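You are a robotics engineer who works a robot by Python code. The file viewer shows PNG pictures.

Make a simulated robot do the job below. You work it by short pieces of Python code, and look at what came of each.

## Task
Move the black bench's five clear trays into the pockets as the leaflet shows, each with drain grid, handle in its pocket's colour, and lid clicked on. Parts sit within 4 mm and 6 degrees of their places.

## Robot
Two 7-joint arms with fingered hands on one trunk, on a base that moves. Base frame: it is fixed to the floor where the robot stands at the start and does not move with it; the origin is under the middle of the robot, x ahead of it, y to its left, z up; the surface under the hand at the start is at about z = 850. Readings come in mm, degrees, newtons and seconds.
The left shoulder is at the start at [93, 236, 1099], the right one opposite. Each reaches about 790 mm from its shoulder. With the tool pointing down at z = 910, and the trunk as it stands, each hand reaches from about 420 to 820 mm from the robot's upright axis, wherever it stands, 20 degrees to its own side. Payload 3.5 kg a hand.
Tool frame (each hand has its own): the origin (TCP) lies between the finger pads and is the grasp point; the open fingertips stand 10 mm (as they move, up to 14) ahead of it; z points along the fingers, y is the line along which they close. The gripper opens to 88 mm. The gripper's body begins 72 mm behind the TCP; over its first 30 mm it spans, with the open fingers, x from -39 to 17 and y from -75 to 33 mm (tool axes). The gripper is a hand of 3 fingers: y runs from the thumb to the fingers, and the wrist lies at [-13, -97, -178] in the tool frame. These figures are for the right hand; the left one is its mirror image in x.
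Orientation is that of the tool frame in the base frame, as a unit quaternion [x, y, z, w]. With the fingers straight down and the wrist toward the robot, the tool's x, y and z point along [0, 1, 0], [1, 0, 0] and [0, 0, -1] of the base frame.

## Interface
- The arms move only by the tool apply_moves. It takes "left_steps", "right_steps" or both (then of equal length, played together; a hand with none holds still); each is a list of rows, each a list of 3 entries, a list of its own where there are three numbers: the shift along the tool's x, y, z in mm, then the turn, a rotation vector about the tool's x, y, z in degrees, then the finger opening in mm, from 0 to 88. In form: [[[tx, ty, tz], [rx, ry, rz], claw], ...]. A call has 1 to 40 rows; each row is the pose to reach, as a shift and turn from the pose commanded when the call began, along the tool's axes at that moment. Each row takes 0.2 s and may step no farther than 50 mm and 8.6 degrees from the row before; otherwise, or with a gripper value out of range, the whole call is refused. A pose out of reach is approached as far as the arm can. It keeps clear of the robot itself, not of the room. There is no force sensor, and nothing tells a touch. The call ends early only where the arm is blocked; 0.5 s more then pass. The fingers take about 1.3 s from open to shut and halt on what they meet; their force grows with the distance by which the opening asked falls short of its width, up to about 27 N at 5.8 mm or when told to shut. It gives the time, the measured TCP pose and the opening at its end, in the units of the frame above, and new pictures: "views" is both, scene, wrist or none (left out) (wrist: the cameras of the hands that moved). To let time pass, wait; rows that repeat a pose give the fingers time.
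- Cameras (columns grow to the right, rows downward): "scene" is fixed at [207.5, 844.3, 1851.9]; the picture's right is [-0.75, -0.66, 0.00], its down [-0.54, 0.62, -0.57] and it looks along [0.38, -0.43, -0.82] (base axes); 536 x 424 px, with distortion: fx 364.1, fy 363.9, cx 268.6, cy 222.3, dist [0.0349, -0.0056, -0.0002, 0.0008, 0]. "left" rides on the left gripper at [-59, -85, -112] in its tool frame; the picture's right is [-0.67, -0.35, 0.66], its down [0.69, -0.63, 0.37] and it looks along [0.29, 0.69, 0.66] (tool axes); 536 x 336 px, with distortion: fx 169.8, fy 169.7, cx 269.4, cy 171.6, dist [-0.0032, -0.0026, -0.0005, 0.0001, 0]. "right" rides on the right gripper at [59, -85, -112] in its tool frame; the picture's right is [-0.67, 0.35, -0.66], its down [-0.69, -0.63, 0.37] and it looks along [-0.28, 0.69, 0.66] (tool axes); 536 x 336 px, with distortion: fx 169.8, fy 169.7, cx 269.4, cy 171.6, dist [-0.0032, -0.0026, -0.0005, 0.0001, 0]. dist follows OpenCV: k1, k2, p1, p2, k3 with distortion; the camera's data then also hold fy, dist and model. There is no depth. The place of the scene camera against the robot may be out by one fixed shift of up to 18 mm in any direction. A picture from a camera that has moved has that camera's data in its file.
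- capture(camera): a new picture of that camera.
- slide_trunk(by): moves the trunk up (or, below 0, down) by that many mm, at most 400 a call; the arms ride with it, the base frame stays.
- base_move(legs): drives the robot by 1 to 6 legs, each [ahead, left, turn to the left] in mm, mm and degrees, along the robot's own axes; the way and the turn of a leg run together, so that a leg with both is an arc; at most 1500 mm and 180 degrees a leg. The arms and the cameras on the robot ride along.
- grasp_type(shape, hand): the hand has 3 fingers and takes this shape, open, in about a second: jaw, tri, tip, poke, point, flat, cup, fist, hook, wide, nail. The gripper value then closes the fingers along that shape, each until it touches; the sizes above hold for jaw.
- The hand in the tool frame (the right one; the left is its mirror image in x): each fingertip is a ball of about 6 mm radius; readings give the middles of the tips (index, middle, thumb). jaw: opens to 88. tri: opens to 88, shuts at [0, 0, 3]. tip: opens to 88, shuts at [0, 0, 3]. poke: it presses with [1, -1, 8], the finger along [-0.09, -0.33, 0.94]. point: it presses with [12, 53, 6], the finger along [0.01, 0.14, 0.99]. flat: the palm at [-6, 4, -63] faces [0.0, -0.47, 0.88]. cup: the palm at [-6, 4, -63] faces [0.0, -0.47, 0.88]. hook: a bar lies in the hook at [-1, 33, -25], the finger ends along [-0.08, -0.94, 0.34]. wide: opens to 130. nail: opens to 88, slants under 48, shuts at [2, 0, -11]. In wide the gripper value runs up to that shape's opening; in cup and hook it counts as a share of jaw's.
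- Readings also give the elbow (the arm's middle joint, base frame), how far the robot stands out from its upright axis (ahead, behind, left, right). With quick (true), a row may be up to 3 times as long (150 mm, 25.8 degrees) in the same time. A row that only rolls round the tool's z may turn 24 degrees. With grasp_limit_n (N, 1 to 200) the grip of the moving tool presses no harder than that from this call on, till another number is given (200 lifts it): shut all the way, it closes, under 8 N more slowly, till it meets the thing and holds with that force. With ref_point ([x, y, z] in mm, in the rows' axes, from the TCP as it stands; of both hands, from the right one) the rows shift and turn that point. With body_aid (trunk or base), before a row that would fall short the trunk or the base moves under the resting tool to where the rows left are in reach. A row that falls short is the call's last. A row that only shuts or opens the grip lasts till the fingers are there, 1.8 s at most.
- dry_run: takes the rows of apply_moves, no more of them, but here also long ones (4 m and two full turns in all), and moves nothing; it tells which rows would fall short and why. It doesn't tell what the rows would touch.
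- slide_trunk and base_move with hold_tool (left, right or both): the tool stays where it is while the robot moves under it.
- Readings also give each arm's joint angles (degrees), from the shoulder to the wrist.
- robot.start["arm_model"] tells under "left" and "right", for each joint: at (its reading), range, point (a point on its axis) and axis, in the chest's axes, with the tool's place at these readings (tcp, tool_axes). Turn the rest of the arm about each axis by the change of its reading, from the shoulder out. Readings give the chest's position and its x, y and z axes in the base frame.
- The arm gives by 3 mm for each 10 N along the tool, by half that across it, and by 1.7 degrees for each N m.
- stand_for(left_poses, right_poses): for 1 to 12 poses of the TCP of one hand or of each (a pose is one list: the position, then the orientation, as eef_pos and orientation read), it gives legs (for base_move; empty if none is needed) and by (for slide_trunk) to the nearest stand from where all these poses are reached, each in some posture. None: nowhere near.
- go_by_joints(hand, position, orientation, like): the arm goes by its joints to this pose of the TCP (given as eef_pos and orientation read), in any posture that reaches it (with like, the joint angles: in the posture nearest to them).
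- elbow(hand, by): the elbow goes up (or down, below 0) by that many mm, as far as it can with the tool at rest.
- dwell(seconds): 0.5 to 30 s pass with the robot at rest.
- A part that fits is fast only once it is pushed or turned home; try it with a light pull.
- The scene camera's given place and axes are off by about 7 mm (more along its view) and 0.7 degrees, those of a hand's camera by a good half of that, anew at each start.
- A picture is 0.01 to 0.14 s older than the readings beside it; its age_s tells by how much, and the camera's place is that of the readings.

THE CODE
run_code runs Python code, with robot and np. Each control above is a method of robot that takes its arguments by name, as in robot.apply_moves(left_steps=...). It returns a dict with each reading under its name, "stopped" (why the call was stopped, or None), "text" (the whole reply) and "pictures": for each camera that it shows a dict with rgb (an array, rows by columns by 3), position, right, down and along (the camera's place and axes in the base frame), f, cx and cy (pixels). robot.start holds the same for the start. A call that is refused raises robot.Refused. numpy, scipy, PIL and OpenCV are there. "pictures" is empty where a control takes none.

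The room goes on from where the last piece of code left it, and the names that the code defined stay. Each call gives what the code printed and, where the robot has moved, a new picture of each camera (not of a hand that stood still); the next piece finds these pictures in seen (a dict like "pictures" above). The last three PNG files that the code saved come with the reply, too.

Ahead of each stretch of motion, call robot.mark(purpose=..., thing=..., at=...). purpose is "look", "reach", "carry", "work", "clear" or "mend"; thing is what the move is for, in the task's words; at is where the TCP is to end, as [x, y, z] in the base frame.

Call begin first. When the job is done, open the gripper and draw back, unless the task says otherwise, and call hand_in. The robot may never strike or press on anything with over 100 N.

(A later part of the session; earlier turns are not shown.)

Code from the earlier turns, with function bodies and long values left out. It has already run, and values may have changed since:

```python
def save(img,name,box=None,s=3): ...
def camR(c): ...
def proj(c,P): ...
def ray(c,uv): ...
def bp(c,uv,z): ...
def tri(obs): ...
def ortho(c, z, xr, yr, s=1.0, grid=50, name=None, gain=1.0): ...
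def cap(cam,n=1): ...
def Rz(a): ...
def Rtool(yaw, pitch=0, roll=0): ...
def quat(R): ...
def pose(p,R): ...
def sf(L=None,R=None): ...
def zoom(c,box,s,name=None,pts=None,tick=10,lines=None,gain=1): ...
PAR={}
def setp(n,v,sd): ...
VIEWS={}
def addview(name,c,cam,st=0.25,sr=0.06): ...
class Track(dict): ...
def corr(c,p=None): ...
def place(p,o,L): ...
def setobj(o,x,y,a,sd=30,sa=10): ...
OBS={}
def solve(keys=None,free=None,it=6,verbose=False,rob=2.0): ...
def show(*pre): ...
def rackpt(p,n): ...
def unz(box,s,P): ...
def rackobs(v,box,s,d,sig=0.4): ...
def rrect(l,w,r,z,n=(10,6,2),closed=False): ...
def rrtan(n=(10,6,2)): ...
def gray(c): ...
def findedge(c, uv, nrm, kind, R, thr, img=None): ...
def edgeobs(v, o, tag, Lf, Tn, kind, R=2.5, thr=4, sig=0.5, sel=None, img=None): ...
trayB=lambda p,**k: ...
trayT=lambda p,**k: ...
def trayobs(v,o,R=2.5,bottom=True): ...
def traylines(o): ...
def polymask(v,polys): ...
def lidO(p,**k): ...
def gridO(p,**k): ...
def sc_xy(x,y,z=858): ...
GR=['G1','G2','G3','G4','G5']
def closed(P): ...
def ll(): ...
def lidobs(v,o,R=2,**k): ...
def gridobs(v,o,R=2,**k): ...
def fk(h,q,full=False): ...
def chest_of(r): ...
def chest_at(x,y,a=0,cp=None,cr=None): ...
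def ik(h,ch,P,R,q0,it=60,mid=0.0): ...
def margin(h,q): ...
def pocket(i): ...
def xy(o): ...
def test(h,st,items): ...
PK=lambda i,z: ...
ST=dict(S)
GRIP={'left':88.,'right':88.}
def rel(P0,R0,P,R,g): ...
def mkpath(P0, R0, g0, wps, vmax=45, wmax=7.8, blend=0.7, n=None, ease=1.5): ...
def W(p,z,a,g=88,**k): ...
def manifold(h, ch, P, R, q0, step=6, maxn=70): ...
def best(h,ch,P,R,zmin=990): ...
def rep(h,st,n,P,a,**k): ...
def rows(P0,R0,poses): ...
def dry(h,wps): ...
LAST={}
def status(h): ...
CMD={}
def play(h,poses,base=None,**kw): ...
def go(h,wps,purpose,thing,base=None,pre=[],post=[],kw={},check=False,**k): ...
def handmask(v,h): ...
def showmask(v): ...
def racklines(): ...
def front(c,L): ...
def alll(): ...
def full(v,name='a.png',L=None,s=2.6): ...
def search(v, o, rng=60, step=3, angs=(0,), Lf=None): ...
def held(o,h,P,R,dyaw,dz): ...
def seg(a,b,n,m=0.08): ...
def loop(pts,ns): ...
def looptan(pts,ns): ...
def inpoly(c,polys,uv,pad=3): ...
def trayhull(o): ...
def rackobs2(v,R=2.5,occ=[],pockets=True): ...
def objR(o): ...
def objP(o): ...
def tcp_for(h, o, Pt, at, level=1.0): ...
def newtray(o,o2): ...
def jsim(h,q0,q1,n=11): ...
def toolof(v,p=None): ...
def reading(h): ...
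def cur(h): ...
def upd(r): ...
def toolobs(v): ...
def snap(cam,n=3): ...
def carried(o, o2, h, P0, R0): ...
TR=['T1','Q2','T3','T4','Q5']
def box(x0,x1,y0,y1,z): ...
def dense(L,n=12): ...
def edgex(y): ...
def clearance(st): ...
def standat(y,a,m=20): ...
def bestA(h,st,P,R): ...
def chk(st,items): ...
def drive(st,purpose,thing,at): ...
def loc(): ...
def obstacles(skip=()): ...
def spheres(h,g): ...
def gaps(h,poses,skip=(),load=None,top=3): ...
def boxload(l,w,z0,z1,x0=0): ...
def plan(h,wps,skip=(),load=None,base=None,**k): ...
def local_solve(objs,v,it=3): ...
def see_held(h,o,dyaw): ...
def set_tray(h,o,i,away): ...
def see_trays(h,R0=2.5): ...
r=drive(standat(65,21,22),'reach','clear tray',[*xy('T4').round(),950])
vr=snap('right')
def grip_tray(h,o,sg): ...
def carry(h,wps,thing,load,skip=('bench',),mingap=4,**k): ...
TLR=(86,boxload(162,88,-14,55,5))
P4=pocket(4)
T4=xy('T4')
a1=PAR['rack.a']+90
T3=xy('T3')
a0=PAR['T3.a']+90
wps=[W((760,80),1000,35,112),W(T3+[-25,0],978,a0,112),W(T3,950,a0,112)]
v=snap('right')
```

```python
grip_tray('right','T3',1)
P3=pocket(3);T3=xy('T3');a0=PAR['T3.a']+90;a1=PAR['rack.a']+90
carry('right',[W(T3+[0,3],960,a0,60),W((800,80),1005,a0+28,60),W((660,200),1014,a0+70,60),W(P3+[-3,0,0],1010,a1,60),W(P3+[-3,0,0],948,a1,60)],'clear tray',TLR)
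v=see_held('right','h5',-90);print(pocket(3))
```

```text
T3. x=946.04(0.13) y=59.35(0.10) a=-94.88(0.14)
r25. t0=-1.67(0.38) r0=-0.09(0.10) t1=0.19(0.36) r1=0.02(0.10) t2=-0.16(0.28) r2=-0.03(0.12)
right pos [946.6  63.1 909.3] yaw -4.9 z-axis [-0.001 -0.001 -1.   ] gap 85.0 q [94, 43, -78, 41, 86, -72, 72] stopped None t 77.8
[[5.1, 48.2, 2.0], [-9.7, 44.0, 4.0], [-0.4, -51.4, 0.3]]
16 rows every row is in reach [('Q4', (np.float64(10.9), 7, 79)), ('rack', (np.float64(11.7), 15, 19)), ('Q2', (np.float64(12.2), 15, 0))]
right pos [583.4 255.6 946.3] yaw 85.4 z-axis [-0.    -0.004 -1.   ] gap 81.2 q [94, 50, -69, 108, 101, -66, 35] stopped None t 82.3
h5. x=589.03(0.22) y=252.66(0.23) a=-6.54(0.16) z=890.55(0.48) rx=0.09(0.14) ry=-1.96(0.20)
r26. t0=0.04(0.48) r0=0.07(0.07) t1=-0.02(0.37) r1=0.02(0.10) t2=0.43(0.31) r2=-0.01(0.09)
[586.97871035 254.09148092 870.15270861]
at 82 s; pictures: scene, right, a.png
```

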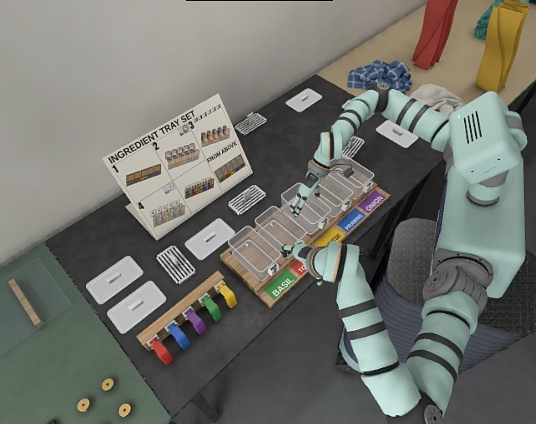

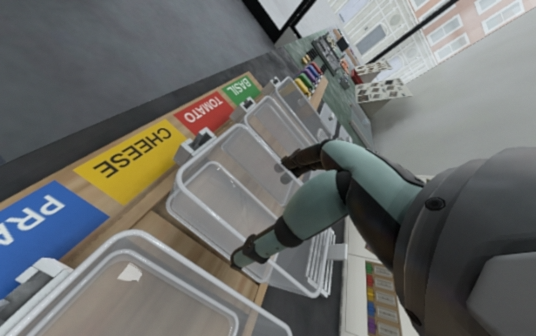

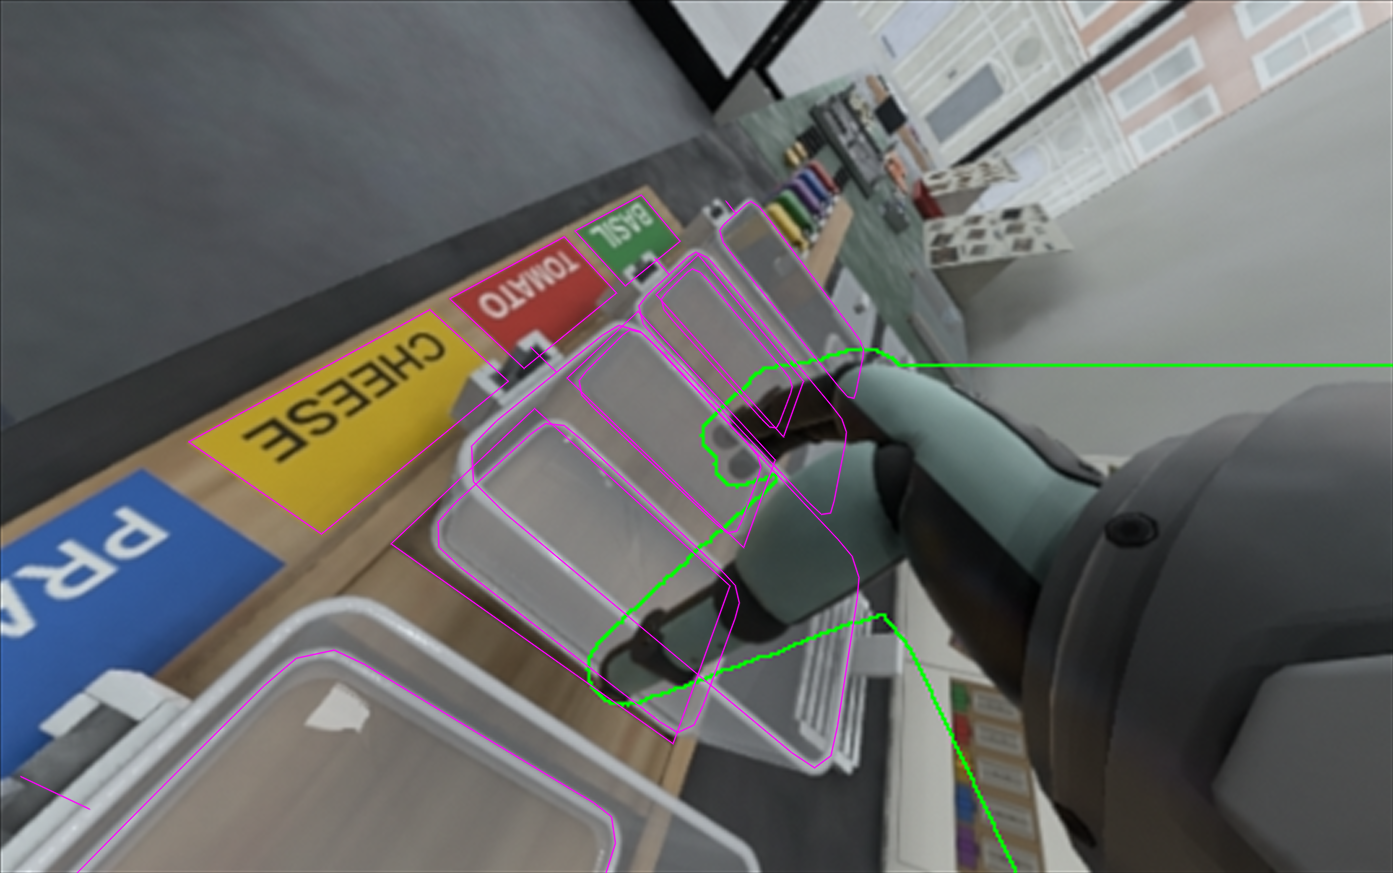

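```python
set_tray('right','h5',3,[W((620,170),1020,60,97)])
v=see_trays('right');full(v)
vl=see_trays('left');
zoom(corr('r16'),(10,0,150,75),9,'b.png',tick=10,gain=1.2);
zoom(corr('l15'),(370,210,536,336),7,'c.png',tick=10);
```

```text
right pos [583.7 256.7 929.6] yaw 87.8 z-axis [-0.034 -0.007 -0.999] gap 78.2 q [92, 49, -68, 106, 102, -65, 30] stopped None t 83.6
Q3h. x=586.82(0.22) y=253.59(0.24) a=-3.43(0.16) z=871.74(0.47) rx=-0.30(0.14) ry=0.23(0.20)
[586.97871035 254.09148092 870.15270861]
right pos [ 621.1  168.6 1019.6] yaw 60.1 z-axis [ 0.001 -0.002 -1.   ] gap 93.5 q [103, 68, -69, 119, 104, -74, 61] stopped None t 87.7
Q2 [-0.1  0.6  1.4] 0.4
Q5 [-0.7 -0.1  0.9] 0.2
Q1 [-0.1 -0.9  0.9] 0.1
Q4 [ 0.4 -1.8  1.3] -0.3
Q3 [ 0.  -0.5  1.1] 0.9
Q2 [-0.1  0.8  1.3] 0.4
Q5 [-0.7 -0.1  0.9] 0.2
Q1 [-0.1 -1.   1. ] 0.0
Q4 [ 0.4 -1.8  1.2] -0.2
Q3 [ 0.1 -0.4  1.1] 1.0
at 88 s; pictures: scene, right, a.png, b.png, c.png
```

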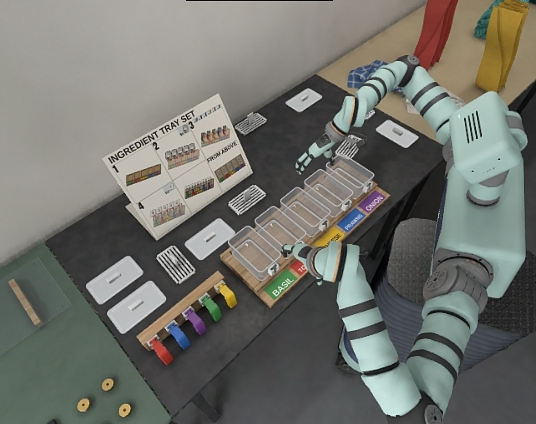

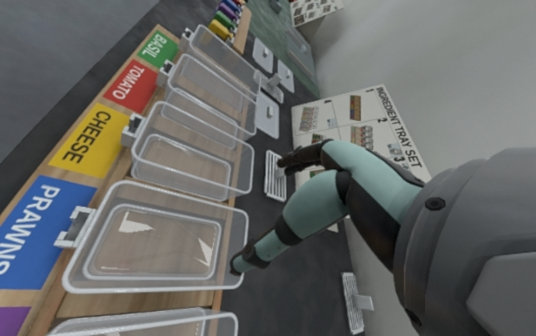

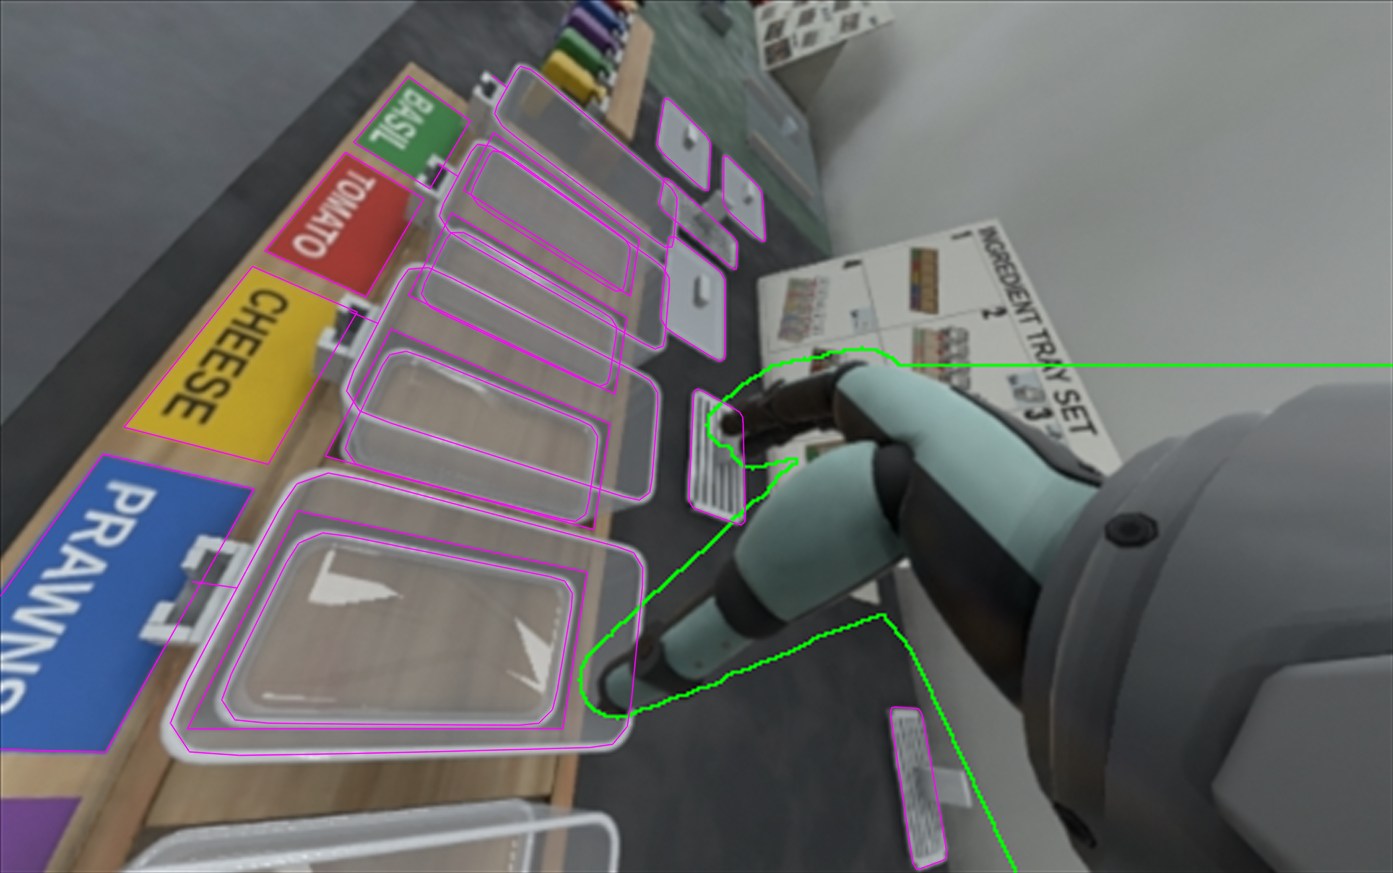

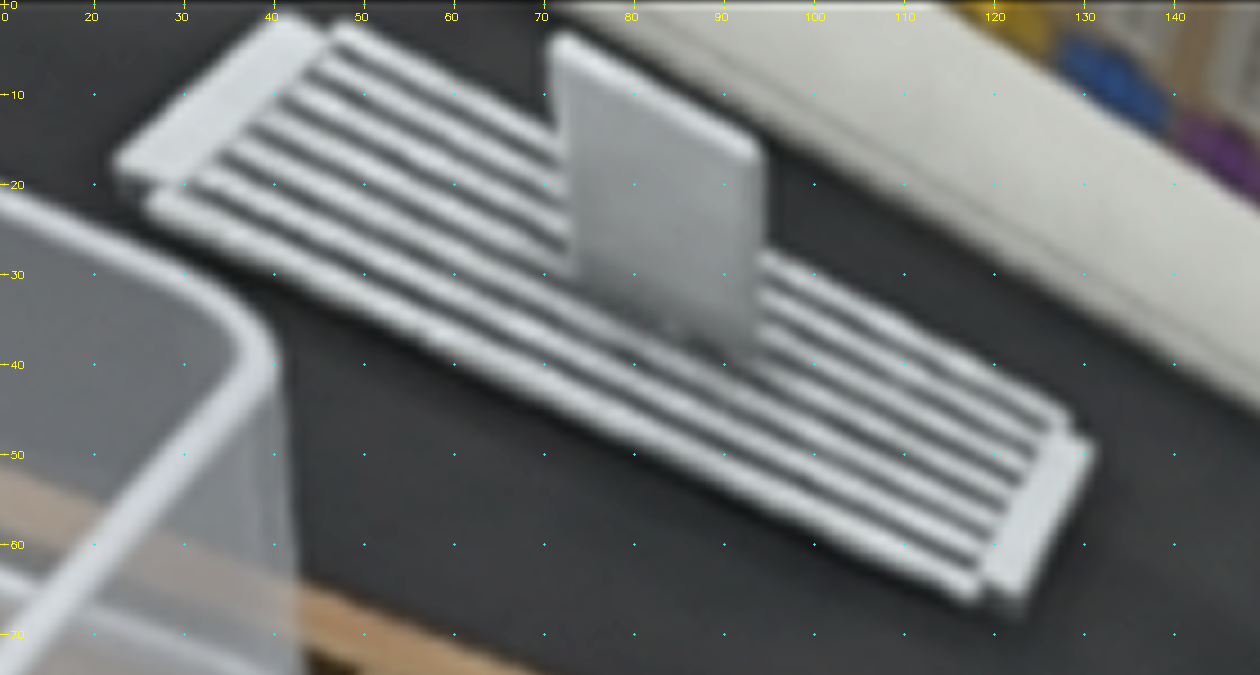

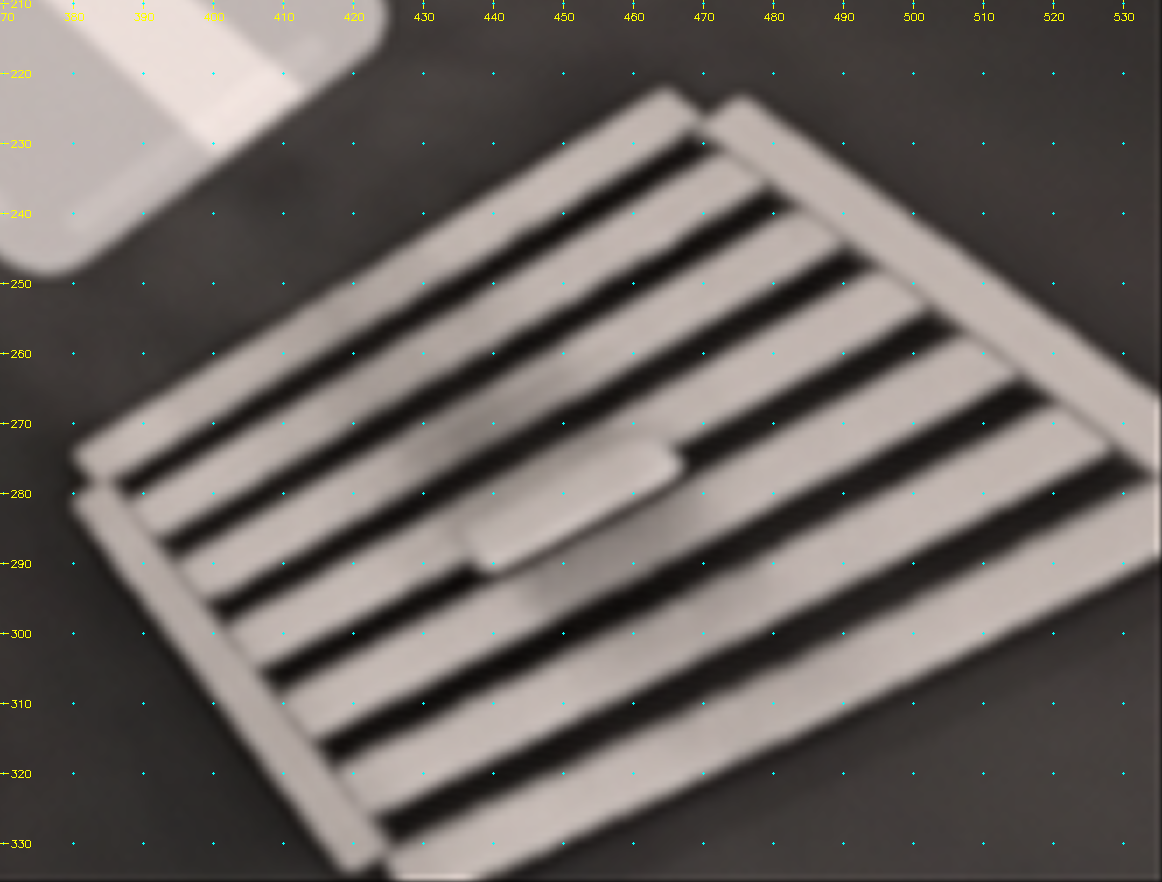

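```python
def onplane(v,o,uv,axis=1,off=0):
    c=corr(v);d=ray(c,uv);Ro=objR(o);p=Ro.T@(c['position']-objP(o));d=d@Ro
    return p+d*((off-p[axis])/d[:,axis])[:,None]
print('fin',onplane('r16','G2',unz((10,0),9,[(560,36),(757,148)])).round(1))
print('fin top l15',onplane('l15','G1',unz((370,210),7,[(458,535),(490,574),(684,466),(655,436)]),2,52).round(1))
print('grid l15',onplane('l15','G1',unz((370,210),7,[(72,455),(665,87),(700,120),(744,94),(72,503),(345,872),(100,482),(385,850)]),2,7).round(1))
zoom(corr('r3'),(150,45,270,150),8,'a.png',tick=10,gain=1.2);
zoom(corr('r1'),(140,85,270,190),8,'b.png',tick=10,gain=1.2);
zoom(corr('r25'),(310,235,380,335),9,'c.png',tick=10,gain=1.2);
```

```text
fin [[ 12.5   0.   55.1]
 [-14.2   0.   55. ]]
fin top l15 [[ 13.1  -1.8  52. ]
 [ 13.5   3.   52. ]
 [-14.    2.6  52. ]
 [-14.3  -1.1  52. ]]
grid l15 [[ 58.4 -33.8   7. ]
 [-58.4 -34.1   7. ]
 [-57.5 -28.2   7. ]
 [-64.6 -28.1   7. ]
 [ 64.  -27.7   7. ]
 [ 64.2  27.9   7. ]
 [ 57.3 -28.3   7. ]
 [ 56.9  27.6   7. ]]
at 88 s; pictures: a.png, b.png, c.png
```

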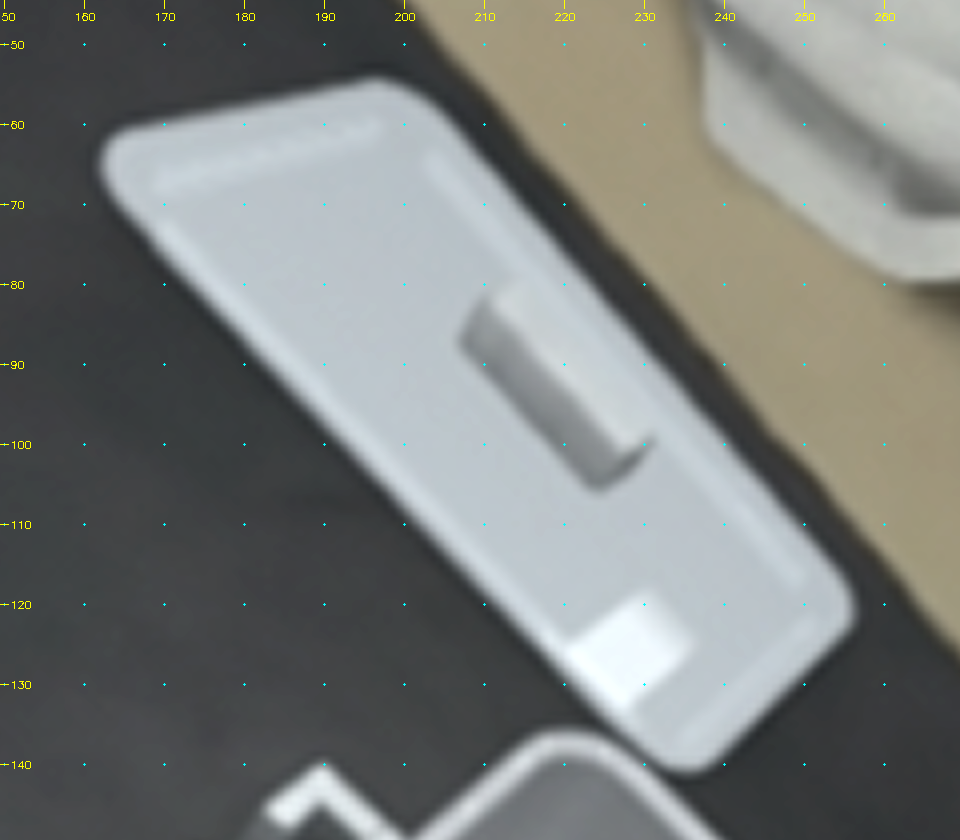

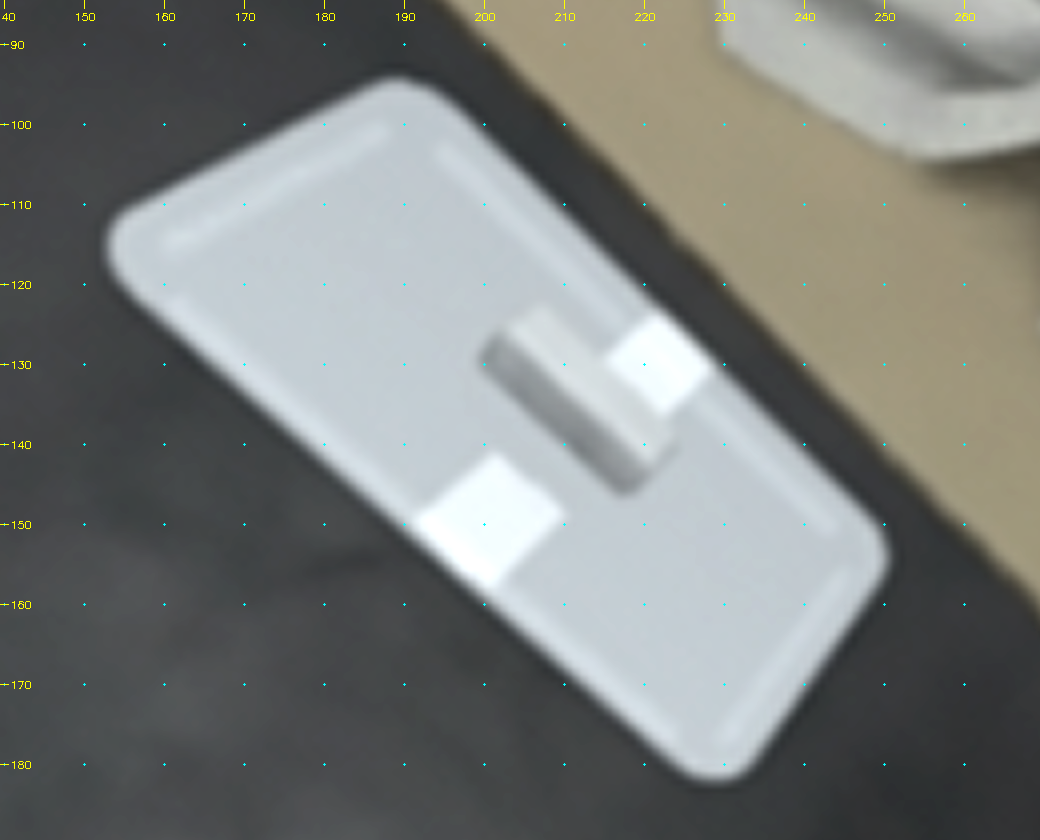

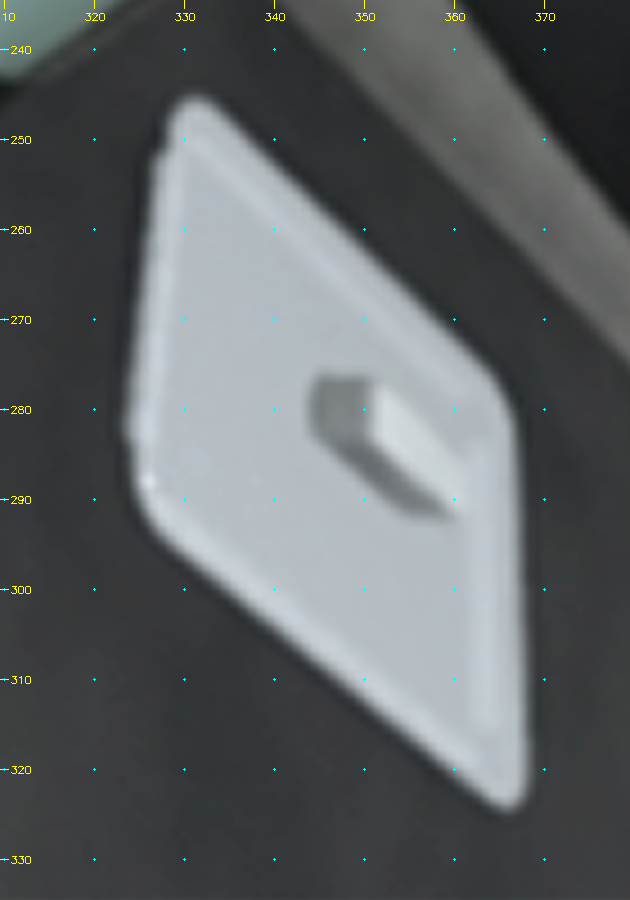

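```python
solve(it=2);show('left.','right.','tz','G.','G4.','G5.')
G4=xy('G4');a0=PAR['G4.a']-90
wps=[W(G4+[0,40],990,a0+8,34),W(G4,935,a0,30)]
print(dry('right',wps+[W(G4,903,a0),W(G4,1010,a0),W(pocket(4),1010,86),W(pocket(4),924,86)]))
G5=xy('G5')
print(dry('right',[W(G5,990,91),W(G5,903,91),W(G5,1010,91),W(pocket(5),1010,86),W(pocket(5),924,86)]))
robot.mark(purpose='reach',thing='drain grid',at=[*map(float,G4),935.])
upd(robot.grasp_type(shape='jaw',hand='right'));GRIP['right']=88
plan('right',wps)
go('right',wps,'reach','drain grid',check=True);print(ST['right_fingertips'])
v=snap('right');full(v)
```

```text
left. t0=-1.15(0.44) r0=0.03(0.05) t1=3.66(0.35) r1=0.20(0.06) t2=1.36(0.45) r2=-0.11(0.06)
right. t0=-1.41(0.43) r0=0.15(0.05) t1=-0.57(0.31) r1=-0.04(0.05) t2=-6.01(0.41) r2=0.00(0.05)
tz =853.46(0.55)
G. l=128.96(0.32) w=69.45(0.24) h=6.85(0.35)
G4. x=669.38(0.40) y=-136.81(0.40) a=97.00(0.40)
G5. x=770.59(0.76) y=-344.16(0.63) a=0.77(0.73)
every row is in reach
right hand would fall short: row 4 (row 4: joint 5, 6 at its end (1 is at the shoulder); short by 428.0 mm and 4.0 degrees; another posture of the arm reaches the last pose; with body_aid the robot looks for a place from which the rows are in reach)
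10 rows every row is in reach [('G4f', (np.float64(24.7), 9, 8)), ('Q5', (np.float64(51.6), 4, 8)), ('Q4', (np.float64(60.9), 2, 0))]
right pos [ 669.3 -136.1  933.3] yaw 6.8 z-axis [ 0.002  0.009 -1.   ] gap 28.3 q [81, 117, -78, 136, 80, -61, 87] stopped None t 91.5
[[4.5, 18.0, 2.4], [-8.7, 19.3, 3.2], [-0.5, -18.1, 1.4]]
at 92 s; pictures: scene, right, a.png
```

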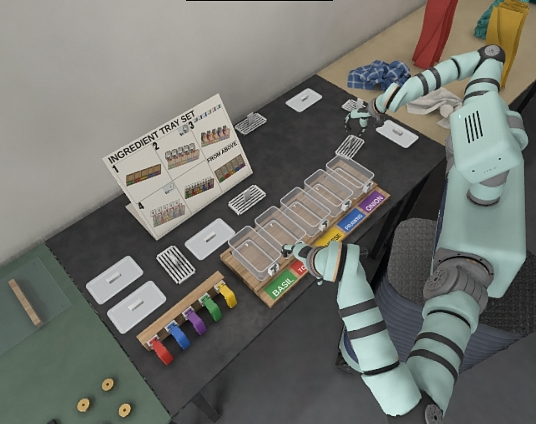

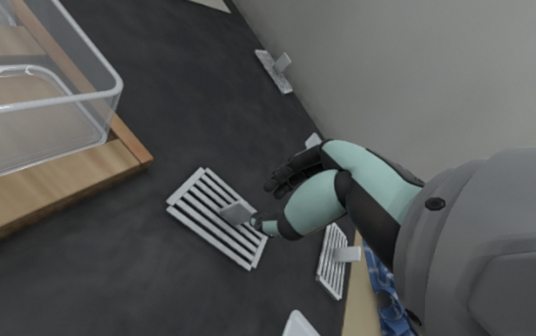

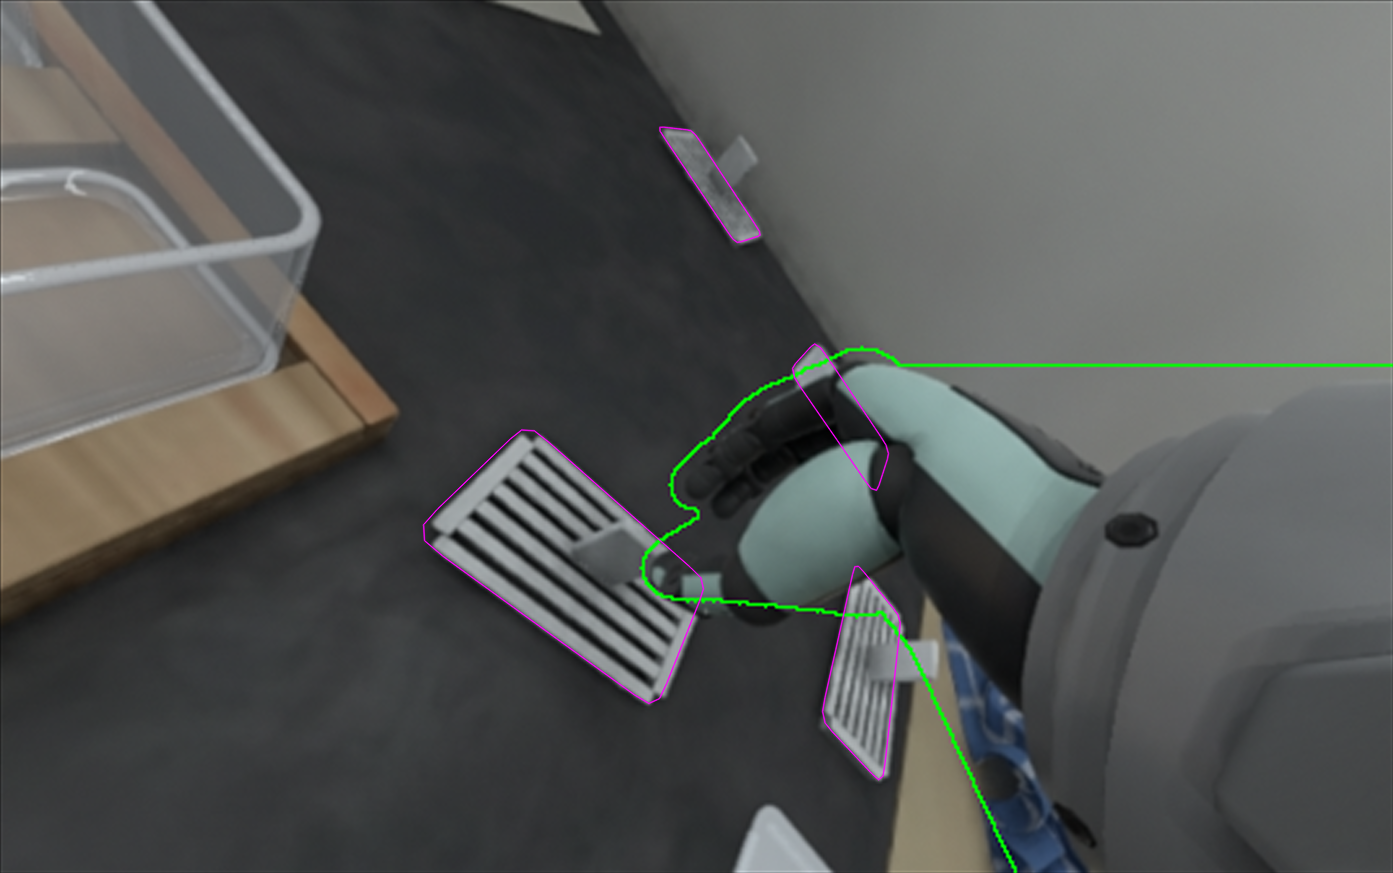

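```python
setp('G.p',10.35,0.3);setp('G.sw',6,0.5);setp('G.t',7,0.5)
def slatpts(p):
    L=[]
    for k in range(-3,4):
        y=k*p['G.p'];hw=p['G.sw']/2
        L+=[seg((-54,y-hw,p['G.t']),(54,y-hw,p['G.t']),8,0),seg((54,y+hw,p['G.t']),(-54,y+hw,p['G.t']),8,0)]
    L+=[seg((64.2,-26,p['G.t']),(64.2,26,p['G.t']),12,0),seg((-64.2,26,p['G.t']),(-64.2,-26,p['G.t']),12,0)]
    return np.vstack(L)
SLT=np.array(([[1,0,0]]*8+[[-1,0,0]]*8)*7+[[0,1,0]]*12+[[0,-1,0]]*12,float)
def finhull(o): return place(PAR,o,[[x,y,z] for x in(-14,14) for y in (-3,3) for z in (7,55)])
def slatobs(v,o,R=2,occ=[]):
    c=corr(v);uv=proj(c,place(PAR,o,slatpts(PAR)));img=VIEWS[v]['rgb'][...,2].astype(float)
    return edgeobs(v,o,'slat',slatpts,SLT,'down',R,thr=5,sig=0.8,sel=~inpoly(c,[finhull(o)]+occ,uv,1),img=img)
def gridlines(o):
    L=[[(-58,k*10.35-3,7),(58,k*10.35-3,7),(58,k*10.35+3,7),(-58,k*10.35+3,7),(-58,k*10.35-3,7)] for k in (-3,0,3)]
    L+=[[(s*57,-28,7),(s*64.2,-28,7),(s*64.2,28,7),(s*57,28,7)] for s in (1,-1)]+[[(-14,0,7),(-14,0,55),(14,0,55),(14,0,7)]]
    return [place(PAR,o,l) for l in L]
def grip_grid(h,o,yaw,pitch=0):
    v=LAST[h];OBS.pop((v,o,'out'),None)
    for R_ in (2.5,2): slatobs(v,o,R_);local_solve([o],v)
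    show(o+'.',v+'.')
    a=PAR[o+'.a']+90;a+=180*np.round((yaw-a)/180);Rg=Rtool(a,pitch);sx=1 if h=='right' else -1
    Pg=np.r_[xy(o),PAR['tz']+46.5]-Rg@[-sx*1,0,3]
    go(h,[(Pg+[0,0,20],Rg,30),(Pg,Rg,26)],'reach','drain grid',post=[(Pg,Rg,0)],kw=dict(grasp_limit_n=20),vmax=22)
    tips=np.array(ST[h+'_fingertips']);print(tips.tolist());assert 12<tips[0,1]-tips[2,1]<24
    GR.remove(o);return Pg,a
GL=(6,boxload(129,70,10,49))
Pg,a0=grip_grid('right','G4',7);Pq=objP('Q4');a1=PAR['Q4.a']+90
carry('right',[W(Pg,960,a0,0),W((650,-60),1008,a0+25,0),W(Pq,1005,a1,0),W(Pq,975,a1,0)],'drain grid',GL,skip=('bench','Q4'))
def see_grid(h,o,Q,zg=49.5):
    v=snap(h);P,R=cur(h);held(o,h,P,R,-90 if h=='right' else 90,-zg);sx=1 if h=='right' else -1
    c=P+R@[-sx*1,0,zg];PAR[o+'.x'],PAR[o+'.y'],PAR[o+'.z']=c
    QQ=[t for t in TR if t[0]=='Q']
    for R_ in (3,2.5,2,2):
        rackobs2(v,2,[trayhull(t) for t in QQ],pockets=False);slatobs(v,o,R_)
        for t in QQ: edgeobs(v,t,'top',trayT,rrtan(),'ridge',2.5,sel=~inpoly(corr(v),[place(PAR,o,gridO(PAR)),finhull(o)],proj(corr(v),place(PAR,t,trayT(PAR))),1))
        local_solve([o],v)
    show(o+'.',Q+'.',v+'.');c=corr(v);zoom(c,(110,60,430,336),4.2,'a.png',lines=front(c,gridlines(o)+traylines(Q)[1:2]),tick=0);return v
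v=see_grid('right','g4','Q4')
```

```text
G4. x=669.37(0.23) y=-136.92(0.27) a=96.83(0.20)
r30. t0=-0.80(0.48) r0=-0.13(0.12) t1=-0.72(0.46) r1=0.12(0.12) t2=0.43(0.43) r2=-0.03(0.14)
right pos [ 669.8 -135.3  901.4] yaw 6.8 z-axis [ 0.    -0.006 -1.   ] gap 1.8 q [77, 114, -80, 136, 71, -60, 92] stopped None t 94.2
[[3.7, 5.1, 2.9], [-8.9, 5.4, 2.7], [0.8, -7.6, 3.0]]
14 rows every row is in reach [('Q4s', (np.float64(5.5), 13, 83)), ('Q5', (np.float64(10.4), 4, 83)), ('Q3', (np.float64(29.5), 13, 87))]
right pos [578.9 144.  972.4] yaw 85.8 z-axis [-0.004 -0.006 -1.   ] gap 1.3 q [96, 73, -70, 124, 111, -60, 26] stopped None t 97.4
g4. x=580.17(0.25) y=139.28(0.51) a=-7.15(0.38) z=925.45(0.84) rx=-4.58(0.65) ry=1.16(0.69)
Q4. x=579.06(0.23) y=142.63(0.21) a=-4.61(0.11) z=871.25(0.53)
r31. t0=-0.90(0.23) r0=-0.04(0.04) t1=0.18(0.18) r1=-0.01(0.05) t2=-0.08(0.13) r2=-0.07(0.05)
at 97 s; pictures: scene, right, a.png
```

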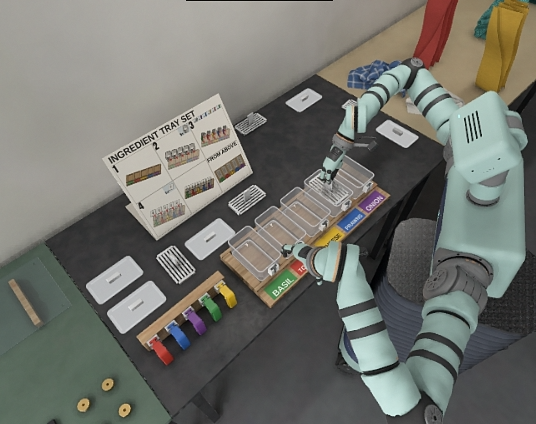

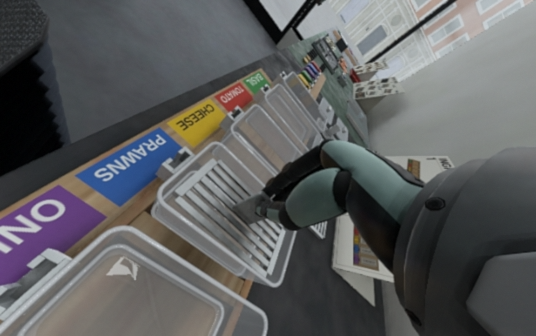

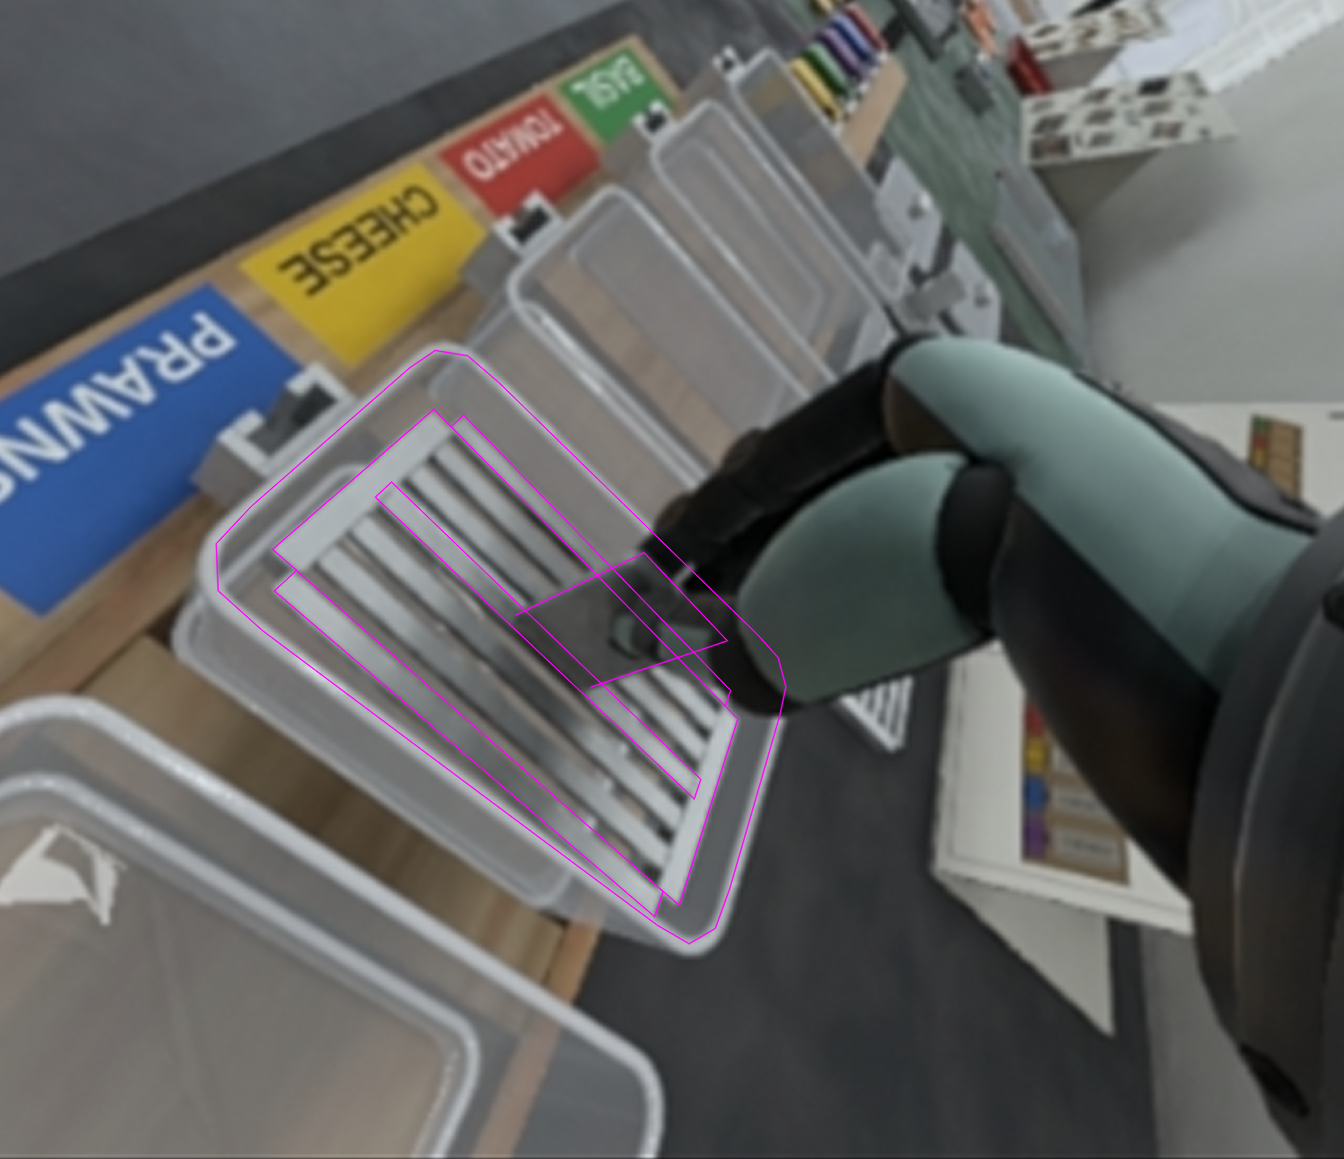

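```python
def lower_grid(h,o,Q,dz=3.0):
    P0_,R0_=cur(h);Pe,Re=tcp_for(h,o,objP(Q)+[0,0,dz],PAR[Q+'.a'])
    zm=max(min(P0_[2]-10,Pe[2]+35),Pe[2]+10)
    go(h,[(np.r_[Pe[:2],zm],Re,0),(Pe,Re,0)],'carry','drain grid',vmax=14,blend=0.5,ease=1.5,check=True)
    v=snap(h);carried(o,o+'b',h,P0_,R0_);QQ=[t for t in TR if t[0]=='Q']
    for R_ in (3,2.5,2):
        rackobs2(v,2,[trayhull(t) for t in QQ],pockets=False);slatobs(v,o+'b',R_);edgeobs(v,Q,'top',trayT,rrtan(),'ridge',2.5);local_solve([o+'b'],v)
    show(o+'b.',Q+'.');c=corr(v);zoom(c,(110,30,430,336),4,'a.png',lines=front(c,gridlines(o+'b')+traylines(Q)[1:2]),tick=0);return v
v=lower_grid('right','g4','Q4')
```

```text
right pos [577.3 142.9 923. ] yaw 87.9 z-axis [ 0.029  0.073 -0.997] gap 1.2 q [85, 73, -70, 128, 97, -50, 23] stopped None t 99.0
g4b. x=578.82(0.28) y=142.83(0.61) a=-6.09(0.44) z=874.55(0.81) rx=0.34(0.65) ry=0.89(0.69)
Q4. x=579.06(0.23) y=142.63(0.21) a=-4.61(0.11) z=871.25(0.53)
at 99 s; pictures: scene, right, a.png
```

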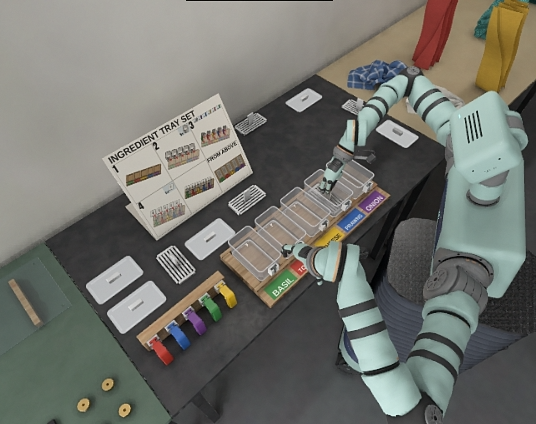

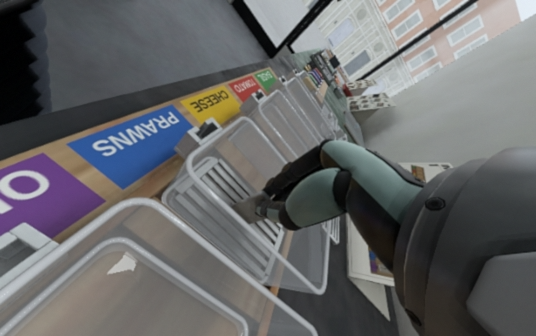

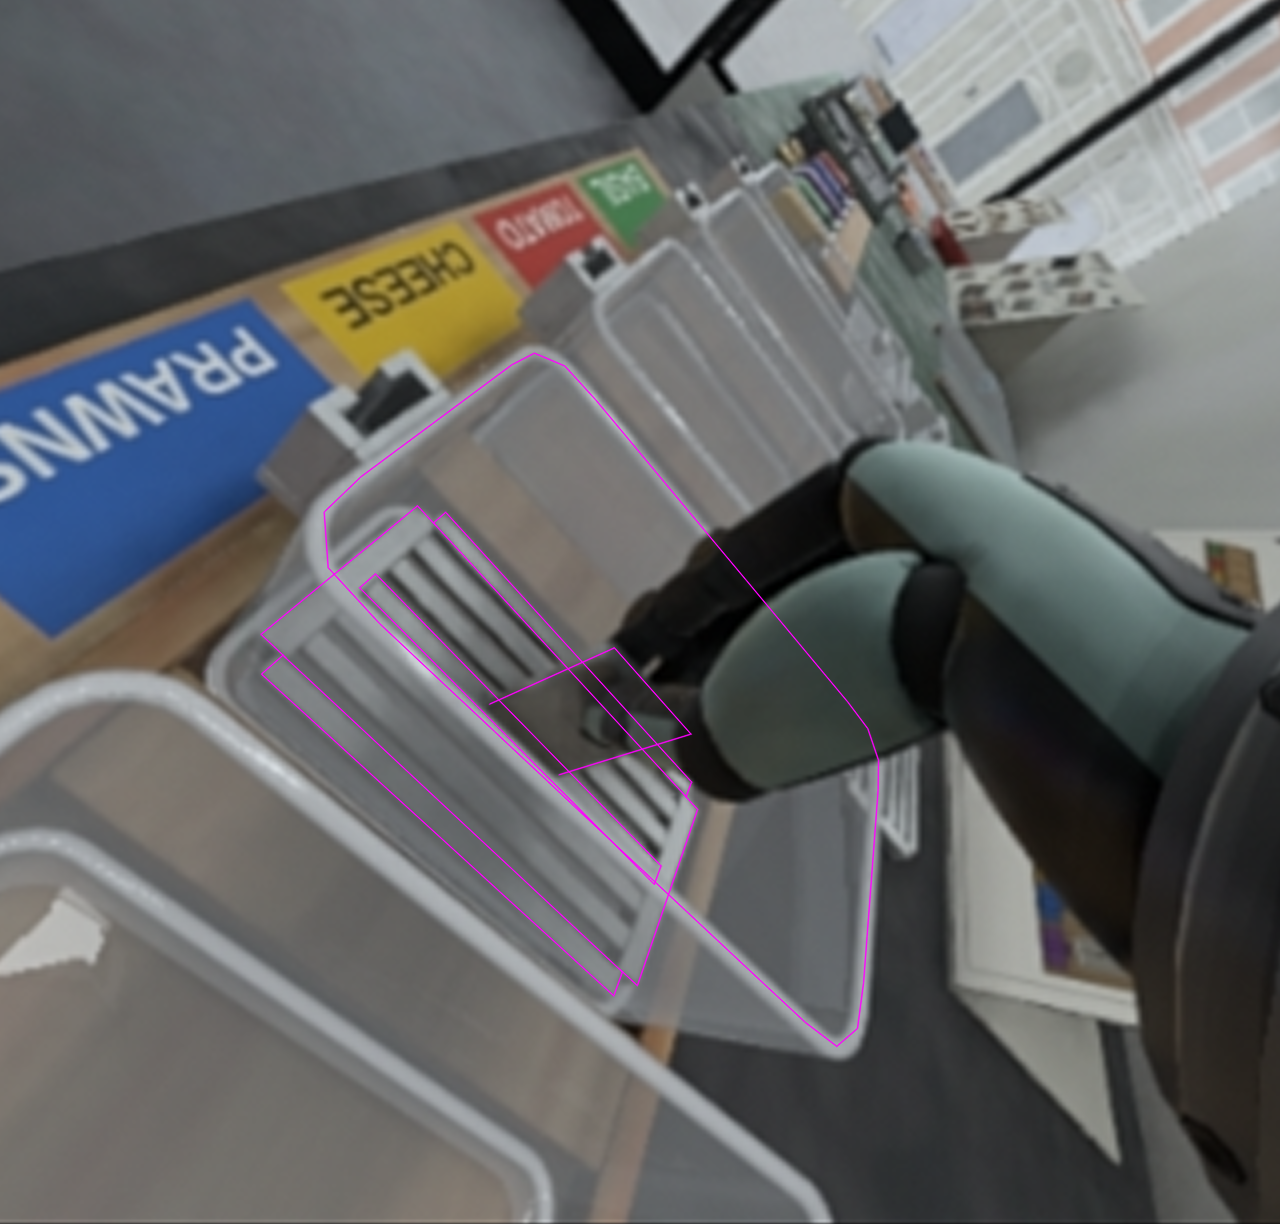

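```python
def release_grid(h,o,Q,up=[]):
    P,R=CMD[h]
    go(h,[(P+[0,0,62],R,22)]+up,'clear','drain grid',pre=[(P,R,20)],base=CMD[h],check=True)
    g='F'+Q[1];setobj(g,*xy(Q),PAR[Q+'.a'],4,3);setp(g+'.z',objP(Q)[2]+2.5,3);setp(g+'.rx',0,3);setp(g+'.ry',0,3);GR.append(g)
    v=snap(h);QQ=[t for t in TR if t[0]=='Q']
    for R_ in (3,2.5,2):
        rackobs2(v,2,[trayhull(t) for t in QQ],pockets=False);slatobs(v,g,R_);edgeobs(v,Q,'top',trayT,rrtan(),'ridge',2.5);local_solve([g],v)
    show(g+'.',Q+'.');c=corr(v);zoom(c,(110,30,430,336),4,'a.png',lines=front(c,gridlines(g)+traylines(Q)[1:2]),tick=0);return v
v=release_grid('right','g4b','Q4')
G5=xy('G5');P5=objP('Q5')
for z1,mid in [(945,(690,-200,1008)),(930,(700,-220,990)),(915,(720,-260,960))]:
    print(dry('right',[W((680,-130),990,88),W(G5,935,91),W(G5,903,91),W(G5,z1,91),W(mid,mid[2],88),W(P5+[20,-90,0],1008,86),W(P5,1005,86),W(P5,924,86)]))
```

```text
right pos [575.9 144.2 984. ] yaw 87.9 z-axis [ 0.029  0.071 -0.997] gap 22.5 q [93, 76, -67, 127, 110, -56, 23] stopped None t 101.1
F4. x=579.29(0.35) y=142.53(0.61) a=-6.25(0.46) z=875.24(1.16) rx=-0.13(0.87) ry=1.14(0.96)
Q4. x=579.06(0.23) y=142.63(0.21) a=-4.61(0.11) z=871.25(0.53)
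every row is in reach
every row is in reach
every row is in reach
at 101 s; pictures: scene, right, a.png
```

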